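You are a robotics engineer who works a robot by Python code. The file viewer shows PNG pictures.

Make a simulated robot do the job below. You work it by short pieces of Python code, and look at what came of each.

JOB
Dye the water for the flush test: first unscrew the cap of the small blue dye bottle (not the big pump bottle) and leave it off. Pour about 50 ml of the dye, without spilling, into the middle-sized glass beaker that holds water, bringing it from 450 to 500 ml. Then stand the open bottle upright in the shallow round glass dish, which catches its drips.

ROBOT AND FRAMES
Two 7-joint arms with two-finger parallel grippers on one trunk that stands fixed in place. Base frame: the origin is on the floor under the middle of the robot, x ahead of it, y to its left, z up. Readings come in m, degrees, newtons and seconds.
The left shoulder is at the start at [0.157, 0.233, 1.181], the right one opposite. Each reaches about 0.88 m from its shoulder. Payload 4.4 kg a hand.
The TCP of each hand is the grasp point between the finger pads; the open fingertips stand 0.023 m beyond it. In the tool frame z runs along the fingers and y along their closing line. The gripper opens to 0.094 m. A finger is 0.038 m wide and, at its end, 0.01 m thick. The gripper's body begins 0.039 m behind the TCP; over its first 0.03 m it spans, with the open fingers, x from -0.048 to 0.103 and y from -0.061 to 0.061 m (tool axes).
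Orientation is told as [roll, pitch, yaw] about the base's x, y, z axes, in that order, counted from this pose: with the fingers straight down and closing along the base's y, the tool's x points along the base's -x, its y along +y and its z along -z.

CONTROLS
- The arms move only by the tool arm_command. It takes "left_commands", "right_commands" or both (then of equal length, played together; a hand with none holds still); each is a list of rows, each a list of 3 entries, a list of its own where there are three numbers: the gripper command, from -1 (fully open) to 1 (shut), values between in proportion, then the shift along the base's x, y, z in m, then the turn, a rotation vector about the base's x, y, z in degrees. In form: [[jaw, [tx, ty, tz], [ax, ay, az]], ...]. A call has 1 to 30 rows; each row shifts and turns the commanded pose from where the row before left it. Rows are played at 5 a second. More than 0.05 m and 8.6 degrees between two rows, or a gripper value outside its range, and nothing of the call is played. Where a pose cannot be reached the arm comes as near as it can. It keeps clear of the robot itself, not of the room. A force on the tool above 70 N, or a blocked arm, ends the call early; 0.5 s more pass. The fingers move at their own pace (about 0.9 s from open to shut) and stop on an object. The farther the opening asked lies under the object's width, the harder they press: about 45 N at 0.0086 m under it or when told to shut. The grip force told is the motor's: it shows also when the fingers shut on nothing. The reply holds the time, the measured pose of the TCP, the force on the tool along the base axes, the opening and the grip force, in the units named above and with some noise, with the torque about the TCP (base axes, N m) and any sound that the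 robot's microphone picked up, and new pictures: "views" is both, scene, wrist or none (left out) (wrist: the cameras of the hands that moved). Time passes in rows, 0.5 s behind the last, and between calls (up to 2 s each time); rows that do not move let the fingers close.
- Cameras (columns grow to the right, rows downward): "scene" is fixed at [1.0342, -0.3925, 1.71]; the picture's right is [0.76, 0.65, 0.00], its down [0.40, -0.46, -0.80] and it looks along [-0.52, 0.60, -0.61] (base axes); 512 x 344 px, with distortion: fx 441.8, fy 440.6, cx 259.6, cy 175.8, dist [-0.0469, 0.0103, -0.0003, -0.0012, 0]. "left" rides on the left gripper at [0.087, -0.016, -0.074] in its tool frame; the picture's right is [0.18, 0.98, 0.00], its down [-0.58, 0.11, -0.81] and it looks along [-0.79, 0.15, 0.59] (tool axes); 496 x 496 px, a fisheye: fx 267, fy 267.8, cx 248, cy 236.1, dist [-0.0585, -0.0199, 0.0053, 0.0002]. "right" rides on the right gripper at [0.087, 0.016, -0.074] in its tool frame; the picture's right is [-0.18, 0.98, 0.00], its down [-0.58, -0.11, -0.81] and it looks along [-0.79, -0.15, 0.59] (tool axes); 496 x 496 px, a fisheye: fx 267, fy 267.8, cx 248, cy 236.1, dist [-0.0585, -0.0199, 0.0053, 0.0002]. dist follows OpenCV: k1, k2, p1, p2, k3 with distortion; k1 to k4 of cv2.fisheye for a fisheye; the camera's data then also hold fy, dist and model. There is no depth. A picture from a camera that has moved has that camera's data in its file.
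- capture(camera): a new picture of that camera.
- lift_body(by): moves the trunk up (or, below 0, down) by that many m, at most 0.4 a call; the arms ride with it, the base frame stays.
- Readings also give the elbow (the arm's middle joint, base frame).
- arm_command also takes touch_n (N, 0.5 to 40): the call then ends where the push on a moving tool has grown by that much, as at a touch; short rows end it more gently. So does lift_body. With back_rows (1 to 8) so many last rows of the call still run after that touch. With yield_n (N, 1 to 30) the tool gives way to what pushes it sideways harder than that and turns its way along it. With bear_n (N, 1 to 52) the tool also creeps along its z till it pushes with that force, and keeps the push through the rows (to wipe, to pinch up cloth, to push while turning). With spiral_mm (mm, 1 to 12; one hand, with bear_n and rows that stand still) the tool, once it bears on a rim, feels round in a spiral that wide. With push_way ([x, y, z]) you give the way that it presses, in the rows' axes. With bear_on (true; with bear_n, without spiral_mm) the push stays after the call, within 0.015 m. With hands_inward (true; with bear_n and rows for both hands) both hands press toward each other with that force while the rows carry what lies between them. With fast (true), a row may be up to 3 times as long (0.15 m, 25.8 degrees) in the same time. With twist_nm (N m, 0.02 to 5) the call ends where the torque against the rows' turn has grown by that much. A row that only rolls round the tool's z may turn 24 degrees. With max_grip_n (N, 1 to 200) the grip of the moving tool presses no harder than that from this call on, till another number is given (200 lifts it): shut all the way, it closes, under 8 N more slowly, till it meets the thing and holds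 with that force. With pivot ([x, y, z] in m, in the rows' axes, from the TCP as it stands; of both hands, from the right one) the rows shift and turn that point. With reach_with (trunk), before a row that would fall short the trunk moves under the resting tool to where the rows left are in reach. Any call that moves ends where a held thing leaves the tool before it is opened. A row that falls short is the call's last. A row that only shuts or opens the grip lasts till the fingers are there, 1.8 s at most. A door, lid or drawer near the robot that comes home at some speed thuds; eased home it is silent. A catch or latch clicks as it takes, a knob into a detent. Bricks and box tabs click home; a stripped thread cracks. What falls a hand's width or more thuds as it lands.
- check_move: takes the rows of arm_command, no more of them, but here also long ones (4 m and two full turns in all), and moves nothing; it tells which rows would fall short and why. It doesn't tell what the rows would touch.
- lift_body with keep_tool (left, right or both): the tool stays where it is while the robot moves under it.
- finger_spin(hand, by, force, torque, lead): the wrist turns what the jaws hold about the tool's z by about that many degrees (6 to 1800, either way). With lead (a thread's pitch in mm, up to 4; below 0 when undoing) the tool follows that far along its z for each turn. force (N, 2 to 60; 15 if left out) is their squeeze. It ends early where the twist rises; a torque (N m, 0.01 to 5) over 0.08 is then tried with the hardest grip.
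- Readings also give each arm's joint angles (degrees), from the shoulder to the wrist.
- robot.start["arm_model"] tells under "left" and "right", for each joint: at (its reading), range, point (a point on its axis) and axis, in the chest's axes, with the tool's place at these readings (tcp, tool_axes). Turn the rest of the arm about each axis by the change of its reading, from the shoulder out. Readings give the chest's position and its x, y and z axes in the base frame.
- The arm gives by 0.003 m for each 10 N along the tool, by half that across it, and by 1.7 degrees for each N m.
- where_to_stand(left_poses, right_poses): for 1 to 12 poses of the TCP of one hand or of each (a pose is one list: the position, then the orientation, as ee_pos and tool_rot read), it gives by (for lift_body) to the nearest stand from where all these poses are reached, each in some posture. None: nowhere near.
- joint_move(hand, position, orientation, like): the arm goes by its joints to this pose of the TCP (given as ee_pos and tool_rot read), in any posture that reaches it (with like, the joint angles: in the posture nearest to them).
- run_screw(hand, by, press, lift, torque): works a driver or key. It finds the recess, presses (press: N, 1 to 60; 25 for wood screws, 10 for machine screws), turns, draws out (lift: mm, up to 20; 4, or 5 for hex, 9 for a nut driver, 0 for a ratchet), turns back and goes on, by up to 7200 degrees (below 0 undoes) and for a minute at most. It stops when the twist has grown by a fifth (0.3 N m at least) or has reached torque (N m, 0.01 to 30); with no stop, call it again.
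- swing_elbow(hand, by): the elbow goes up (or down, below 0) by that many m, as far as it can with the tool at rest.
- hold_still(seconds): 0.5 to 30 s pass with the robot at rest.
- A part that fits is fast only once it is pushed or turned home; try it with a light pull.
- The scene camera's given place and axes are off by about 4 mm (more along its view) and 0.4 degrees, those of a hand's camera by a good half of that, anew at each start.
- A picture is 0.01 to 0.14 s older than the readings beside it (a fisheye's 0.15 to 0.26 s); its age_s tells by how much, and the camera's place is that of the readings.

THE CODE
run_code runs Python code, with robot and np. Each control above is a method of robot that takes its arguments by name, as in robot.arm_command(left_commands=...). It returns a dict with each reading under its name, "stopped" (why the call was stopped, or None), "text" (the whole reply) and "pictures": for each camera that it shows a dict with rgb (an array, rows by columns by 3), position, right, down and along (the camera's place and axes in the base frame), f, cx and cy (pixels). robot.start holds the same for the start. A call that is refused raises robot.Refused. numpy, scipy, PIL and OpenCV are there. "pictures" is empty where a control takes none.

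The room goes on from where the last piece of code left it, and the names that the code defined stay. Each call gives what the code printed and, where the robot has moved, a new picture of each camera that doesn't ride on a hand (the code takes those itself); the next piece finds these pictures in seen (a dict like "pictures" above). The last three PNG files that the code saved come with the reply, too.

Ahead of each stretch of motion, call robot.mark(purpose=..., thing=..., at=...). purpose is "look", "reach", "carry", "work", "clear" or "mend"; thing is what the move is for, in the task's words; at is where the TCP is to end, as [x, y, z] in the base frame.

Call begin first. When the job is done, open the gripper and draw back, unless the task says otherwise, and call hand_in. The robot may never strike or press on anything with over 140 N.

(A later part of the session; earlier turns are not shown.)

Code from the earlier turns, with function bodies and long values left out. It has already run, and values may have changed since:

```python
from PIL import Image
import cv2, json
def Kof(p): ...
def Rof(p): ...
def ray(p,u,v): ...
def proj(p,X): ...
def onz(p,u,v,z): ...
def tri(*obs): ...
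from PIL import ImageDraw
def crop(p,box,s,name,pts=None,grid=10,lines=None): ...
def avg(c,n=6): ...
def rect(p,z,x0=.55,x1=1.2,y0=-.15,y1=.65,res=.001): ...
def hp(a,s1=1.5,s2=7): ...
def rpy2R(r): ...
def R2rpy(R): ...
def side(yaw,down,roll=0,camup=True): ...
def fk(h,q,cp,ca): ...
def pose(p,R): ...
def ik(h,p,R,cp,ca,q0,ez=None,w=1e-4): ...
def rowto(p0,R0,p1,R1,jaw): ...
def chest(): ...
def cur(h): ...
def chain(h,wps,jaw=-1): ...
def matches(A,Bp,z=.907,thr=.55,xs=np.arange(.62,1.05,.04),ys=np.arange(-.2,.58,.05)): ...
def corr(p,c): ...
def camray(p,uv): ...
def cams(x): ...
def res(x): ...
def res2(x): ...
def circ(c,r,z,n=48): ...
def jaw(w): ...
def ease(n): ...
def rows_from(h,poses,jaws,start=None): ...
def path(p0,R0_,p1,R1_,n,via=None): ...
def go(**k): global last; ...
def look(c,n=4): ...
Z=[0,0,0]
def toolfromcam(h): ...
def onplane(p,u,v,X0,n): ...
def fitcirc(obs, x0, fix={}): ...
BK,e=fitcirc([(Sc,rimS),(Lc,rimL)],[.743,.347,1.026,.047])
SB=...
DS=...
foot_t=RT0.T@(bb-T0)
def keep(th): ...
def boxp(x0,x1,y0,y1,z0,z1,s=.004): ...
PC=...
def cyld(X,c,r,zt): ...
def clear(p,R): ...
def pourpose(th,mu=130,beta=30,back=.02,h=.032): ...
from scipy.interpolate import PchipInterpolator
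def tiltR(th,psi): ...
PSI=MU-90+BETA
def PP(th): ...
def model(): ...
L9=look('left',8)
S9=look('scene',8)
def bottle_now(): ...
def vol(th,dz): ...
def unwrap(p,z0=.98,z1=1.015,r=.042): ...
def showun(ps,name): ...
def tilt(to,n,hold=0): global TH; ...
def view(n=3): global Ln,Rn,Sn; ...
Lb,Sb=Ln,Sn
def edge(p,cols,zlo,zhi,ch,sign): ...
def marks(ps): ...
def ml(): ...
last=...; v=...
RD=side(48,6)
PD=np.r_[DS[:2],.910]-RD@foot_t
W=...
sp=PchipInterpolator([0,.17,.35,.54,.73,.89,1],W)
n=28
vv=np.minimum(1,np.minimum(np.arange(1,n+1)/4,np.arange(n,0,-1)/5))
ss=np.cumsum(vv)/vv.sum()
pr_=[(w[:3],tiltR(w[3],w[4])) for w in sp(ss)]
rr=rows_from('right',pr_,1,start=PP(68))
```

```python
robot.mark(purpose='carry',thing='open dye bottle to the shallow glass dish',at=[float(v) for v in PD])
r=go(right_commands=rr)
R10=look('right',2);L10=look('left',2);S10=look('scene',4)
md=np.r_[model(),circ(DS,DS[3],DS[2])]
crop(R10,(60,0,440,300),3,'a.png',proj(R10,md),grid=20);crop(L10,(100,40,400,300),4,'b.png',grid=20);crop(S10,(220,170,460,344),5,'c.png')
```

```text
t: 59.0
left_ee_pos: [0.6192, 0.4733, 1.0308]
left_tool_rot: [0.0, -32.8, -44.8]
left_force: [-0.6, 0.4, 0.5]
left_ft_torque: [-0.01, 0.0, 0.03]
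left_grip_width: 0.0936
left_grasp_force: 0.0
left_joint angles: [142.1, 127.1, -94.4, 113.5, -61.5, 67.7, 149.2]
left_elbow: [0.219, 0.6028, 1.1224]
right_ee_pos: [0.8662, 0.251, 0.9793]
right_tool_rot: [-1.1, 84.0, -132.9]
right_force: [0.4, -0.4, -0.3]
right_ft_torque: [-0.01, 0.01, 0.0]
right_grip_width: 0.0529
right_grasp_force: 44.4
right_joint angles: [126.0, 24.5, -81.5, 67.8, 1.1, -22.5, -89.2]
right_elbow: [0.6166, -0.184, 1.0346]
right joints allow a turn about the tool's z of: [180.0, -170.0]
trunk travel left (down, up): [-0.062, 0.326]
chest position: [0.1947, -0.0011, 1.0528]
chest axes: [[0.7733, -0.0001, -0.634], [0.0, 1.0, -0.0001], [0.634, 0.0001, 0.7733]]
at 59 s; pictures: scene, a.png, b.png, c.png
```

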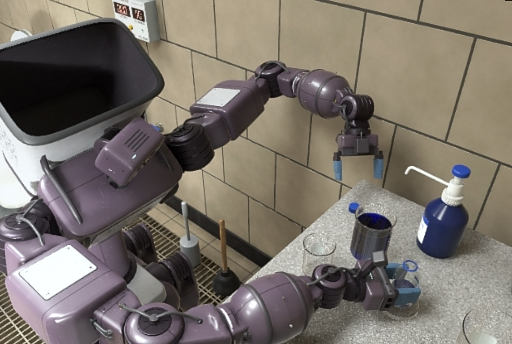

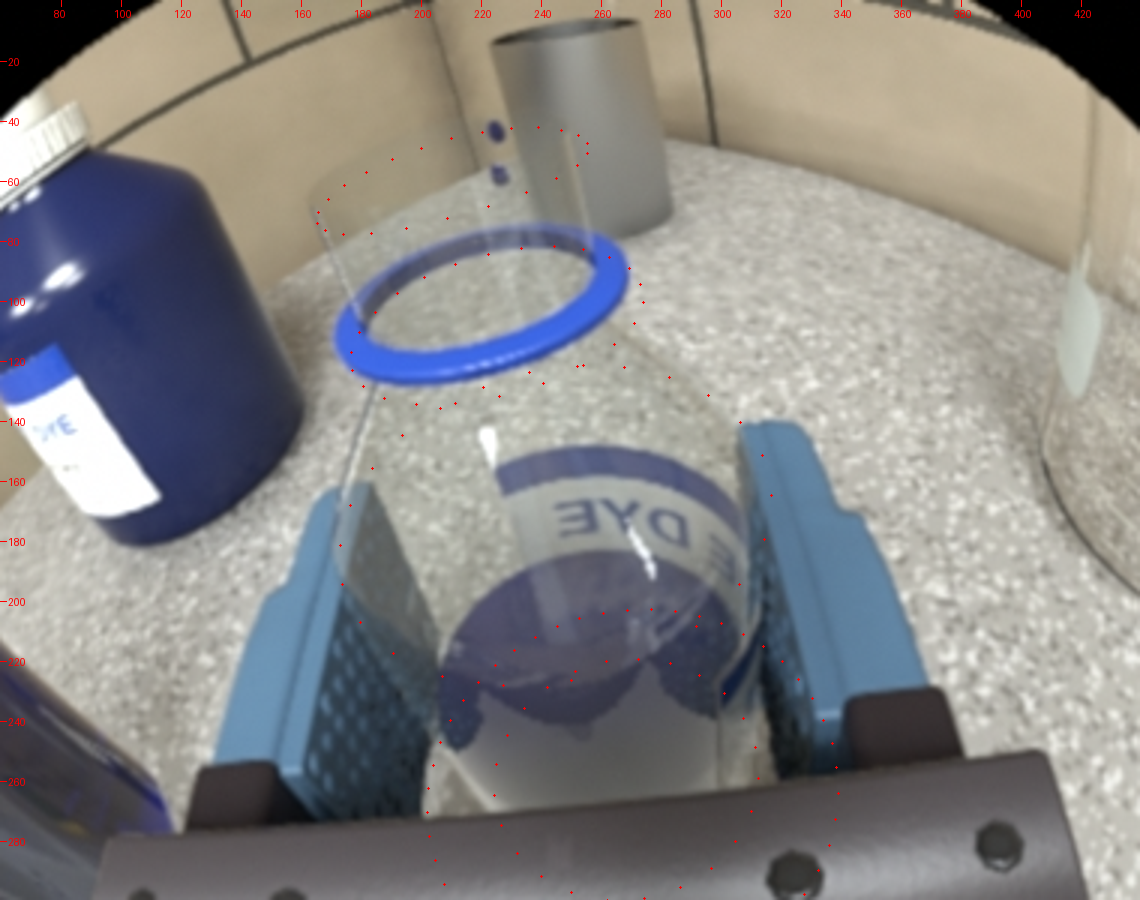

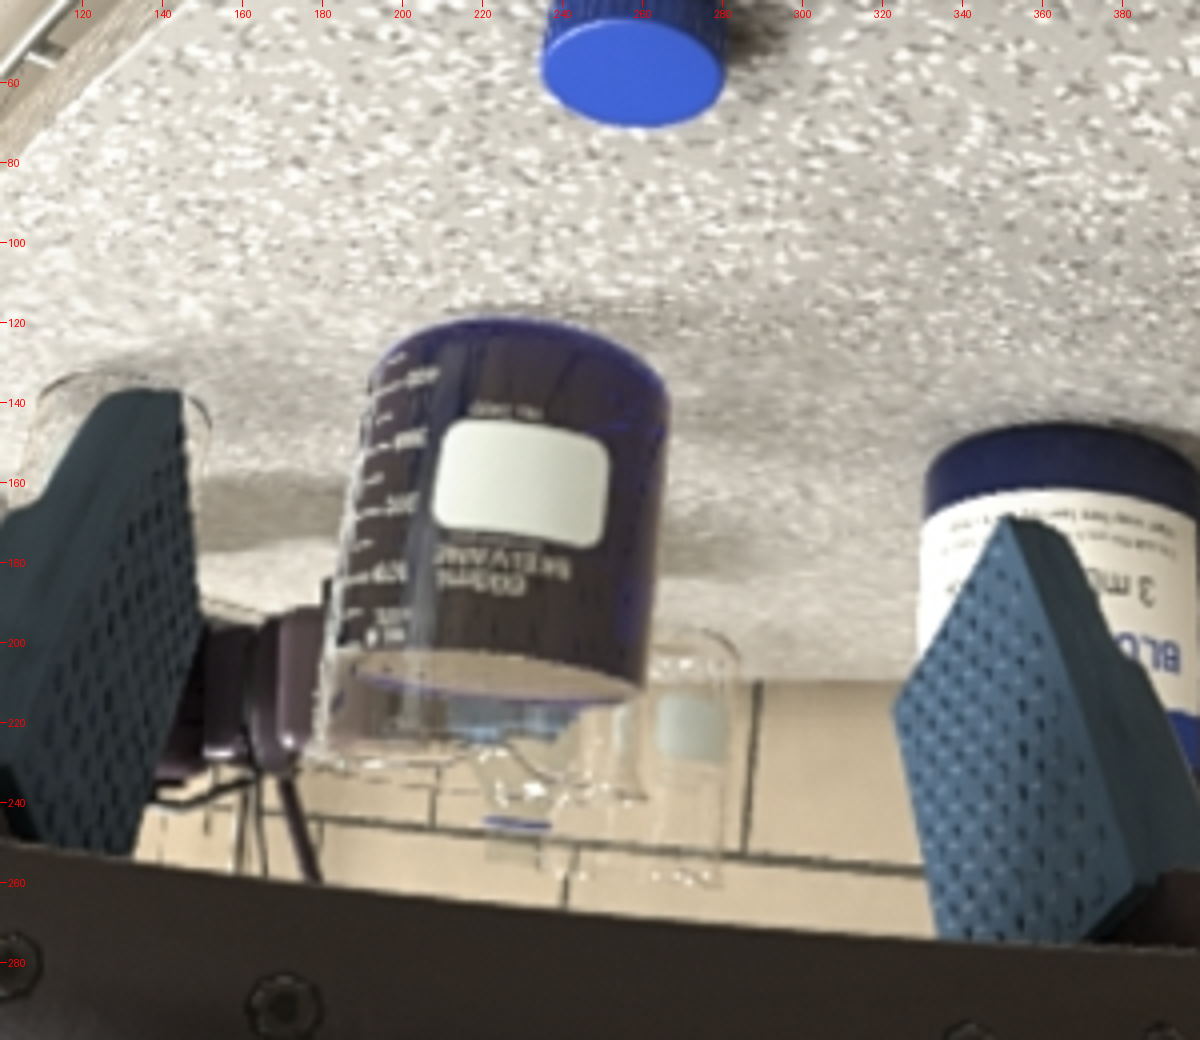

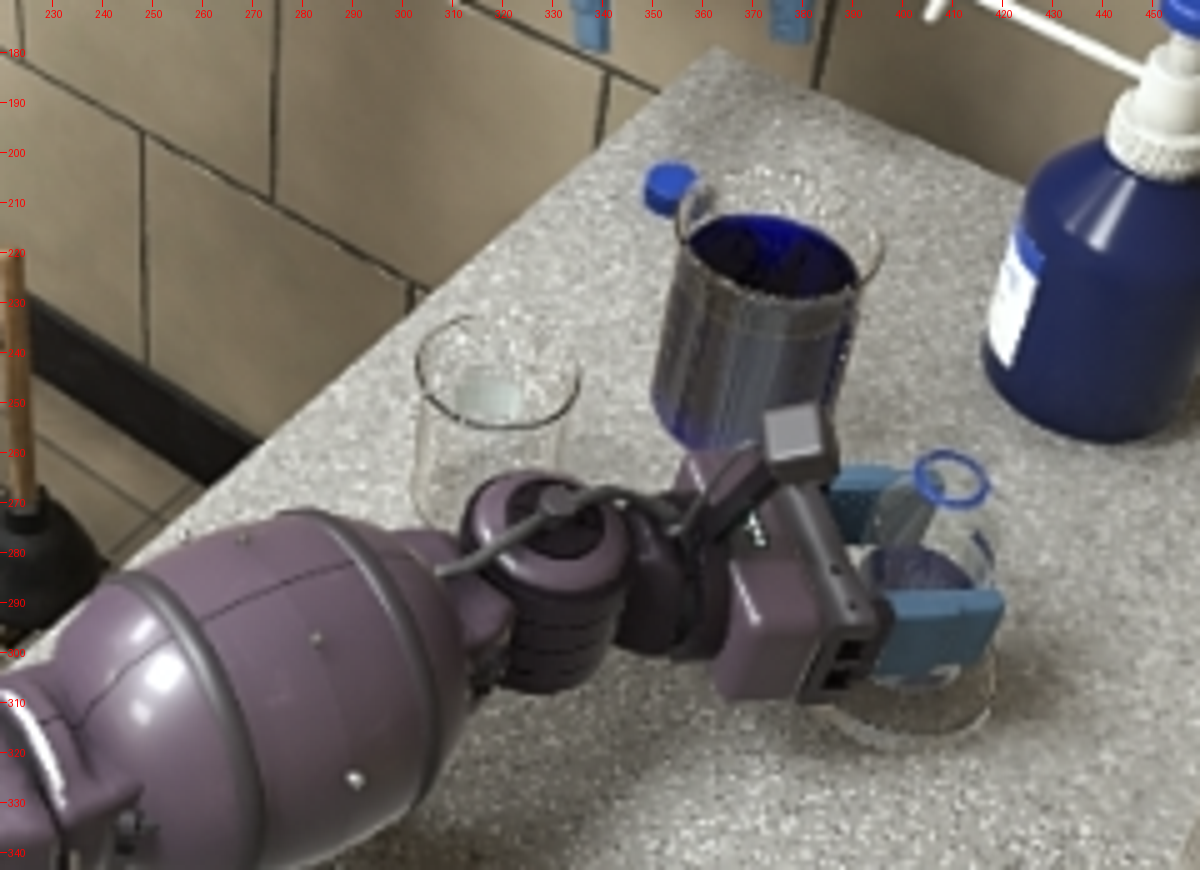

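```python
X,e=tri((S10,409.6,265.3),(L10,228.5,245.2));print(X,e,DS)
if np.linalg.norm(X[:2]-DS[:2])<.008:
    r=go(right_commands=[[1,[0,0,-.003],Z]]*3+[[1,[0,0,-.0015],Z]]*8,touch_n=3.5)
S11=look('scene',4);crop(S11,(340,230,440,340),9,'a.png',proj(S11,np.r_[model(),circ(DS,DS[3],DS[2])]))
```

```text
[0.8717 0.2533 1.0339] [0.0001269413027005938, 0.00012694130270060762] [0.8701 0.2552 0.9217 0.0437]
t: 61.4
left_ee_pos: [0.619, 0.4732, 1.0309]
left_tool_rot: [0.0, -32.8, -44.8]
left_force: [0.5, -0.5, -0.4]
left_ft_torque: [0.02, -0.02, 0.03]
left_grip_width: 0.0936
left_grasp_force: 0.1
left_joint angles: [142.1, 127.1, -94.3, 113.5, -61.5, 67.7, 149.2]
left_elbow: [0.2189, 0.6031, 1.1196]
right_ee_pos: [0.8672, 0.2493, 0.9661]
right_tool_rot: [-0.7, 84.0, -132.4]
right_force: [0.3, 0.8, 1.7]
right_ft_torque: [-0.01, -0.03, -0.02]
right_grip_width: 0.0529
right_grasp_force: 44.1
right_joint angles: [124.3, 24.1, -80.7, 67.5, -1.2, -22.4, -88.9]
right_elbow: [0.6163, -0.1851, 1.0217]
right joints allow a turn about the tool's z of: [180.0, -170.0]
trunk travel left (down, up): [-0.062, 0.326]
chest position: [0.1945, -0.0012, 1.0528]
chest axes: [[0.7734, 0.0, -0.6339], [0.0, 1.0, 0.0], [0.6339, 0.0, 0.7734]]
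stopped in row 10 (right hand): the force on the tool changed by as much as was asked; the commanded pose now lies on the row's line, as far along as the tool got
at 61 s; pictures: scene, a.png
```

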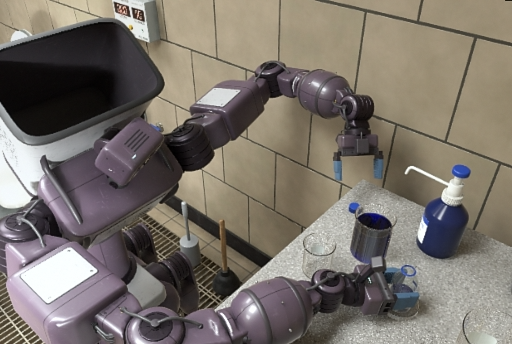

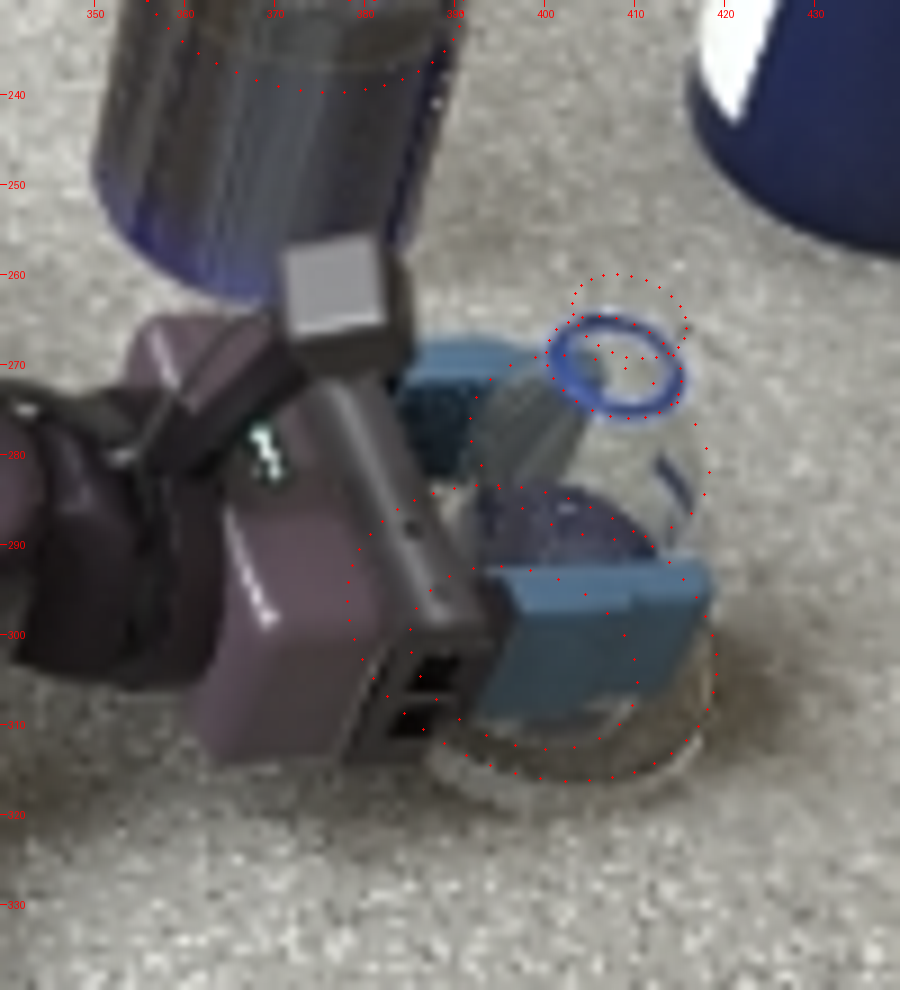

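```python
PC['fing']=np.r_[boxp(-.02,.02,-.062,-.047,-.04,.023),boxp(-.02,.02,.047,.062,-.04,.023)];PC.pop('bottle',None)
p0,R0_=cur('right');d48=np.array([np.cos(np.radians(48)),np.sin(np.radians(48)),0])
E=np.array([.755,.105,1.11])
pp=path(p0,R0_,E,R0_,13,via=[p0-.03*d48+[0,0,.09]])
mn=min(min(min(v) for v in clear(p,R).values()) for p,R in pp)
mb_=min(min(cyld(p+v@R.T,X,.027,.995),cyld(p+v@R.T,X,.018,1.037)) for p,R in pp for v in PC.values())
rr=[[-1,Z,Z]]*2+rows_from('right',pp,-1)
ck=robot.check_move(right_commands=rr)['text'];print(mn,mb_,ck)
if mn>15 and mb_>.01 and 'every row' in ck:
    robot.mark(purpose='clear',thing='open dye bottle',at=[float(v) for v in E])
    go(right_commands=rr)
R12=look('right',3);L12=look('left',3);S12=look('scene',4)
print('ml',ml())
crop(R12,(0,0,496,300),2,'a.png',grid=0);crop(L12,(100,20,400,300),3,'b.png',grid=0);crop(S12,(270,150,512,344),5,'c.png',proj(S12,np.r_[circ(DS,DS[3],DS[2]),circ(SB,SB[3],SB[2]),circ(BK,BK[3],BK[2])]),grid=0)
```

```text
31 0.016424660498200034 every row is in reach
t: 65.6
left_ee_pos: [0.6191, 0.4731, 1.031]
left_tool_rot: [0.0, -32.8, -44.8]
left_force: [-0.7, 0.8, 0.6]
left_ft_torque: [-0.02, 0.02, -0.01]
left_grip_width: 0.0936
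left_grasp_force: 0.0
left_joint angles: [142.0, 127.1, -94.3, 113.5, -61.5, 67.7, 149.2]
left_elbow: [0.2188, 0.6019, 1.1206]
right_ee_pos: [0.7539, 0.104, 1.1112]
right_tool_rot: [-0.2, 84.0, -132.0]
right_force: [0.1, -0.5, -0.2]
right_ft_torque: [0.01, 0.01, 0.0]
right_grip_width: 0.0941
right_grasp_force: 0.1
right_joint angles: [137.9, 54.5, -83.5, 110.6, 16.9, -37.1, -90.4]
right_elbow: [0.5911, -0.3559, 1.1504]
right joints allow a turn about the tool's z of: [270.0, -130.0]
trunk travel left (down, up): [-0.062, 0.326]
chest position: [0.1946, -0.0013, 1.0528]
chest axes: [[0.7734, 0.0, -0.6339], [0.0001, 1.0, 0.0], [0.6339, -0.0001, 0.7734]]
ml 48.999999999999666
at 66 s; pictures: scene, a.png, b.png, c.png
```

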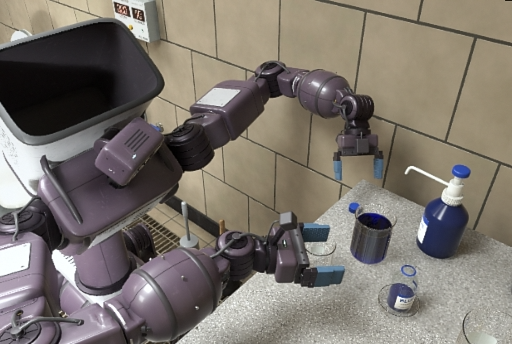

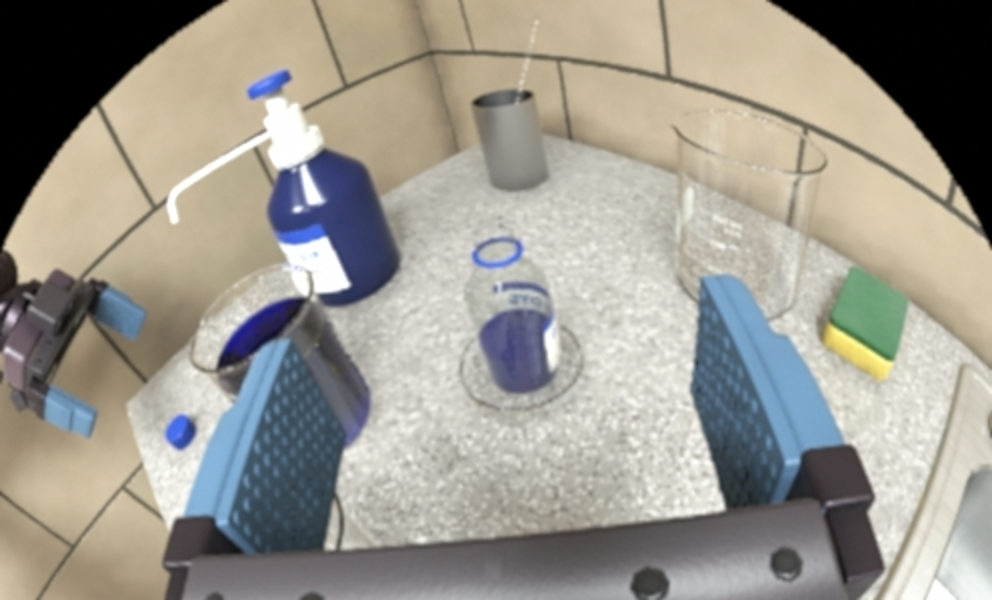

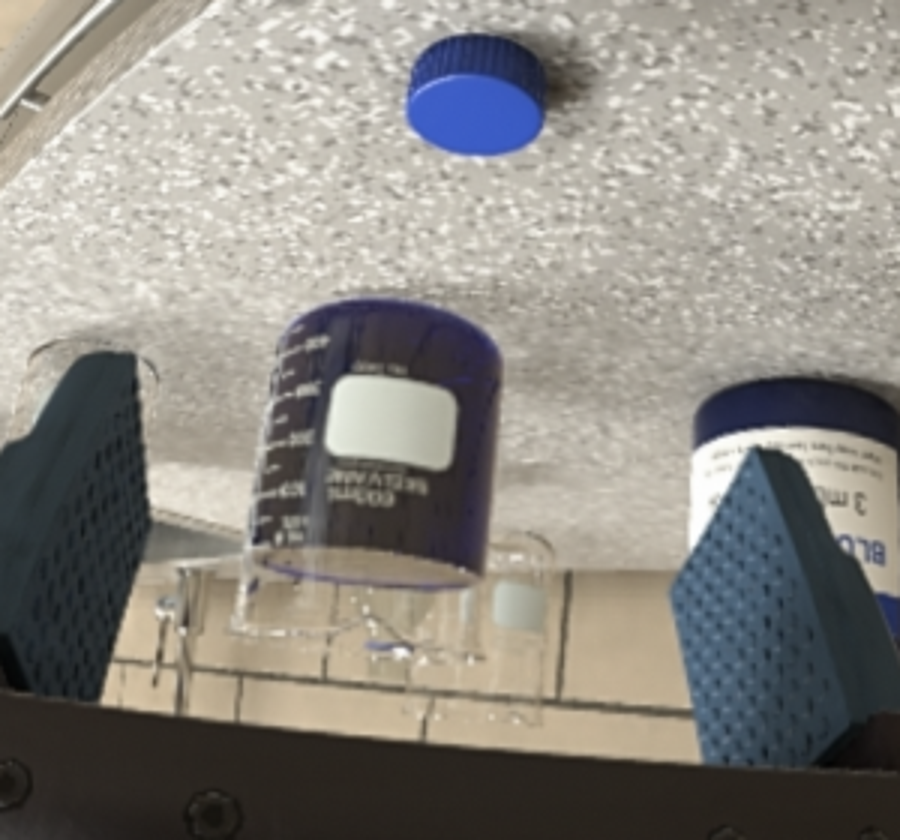

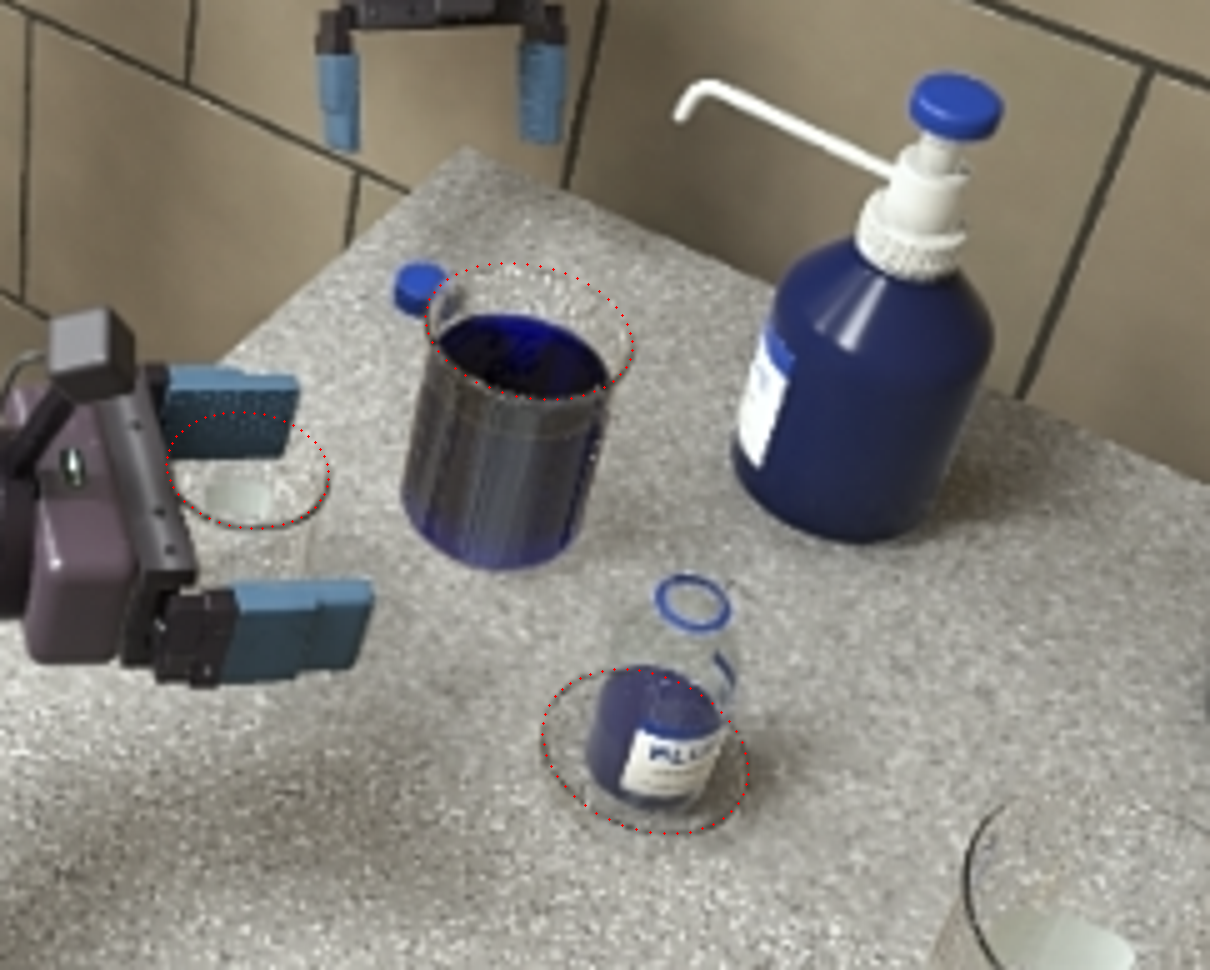

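Request:
hand_in()

```text
Handed in.
```

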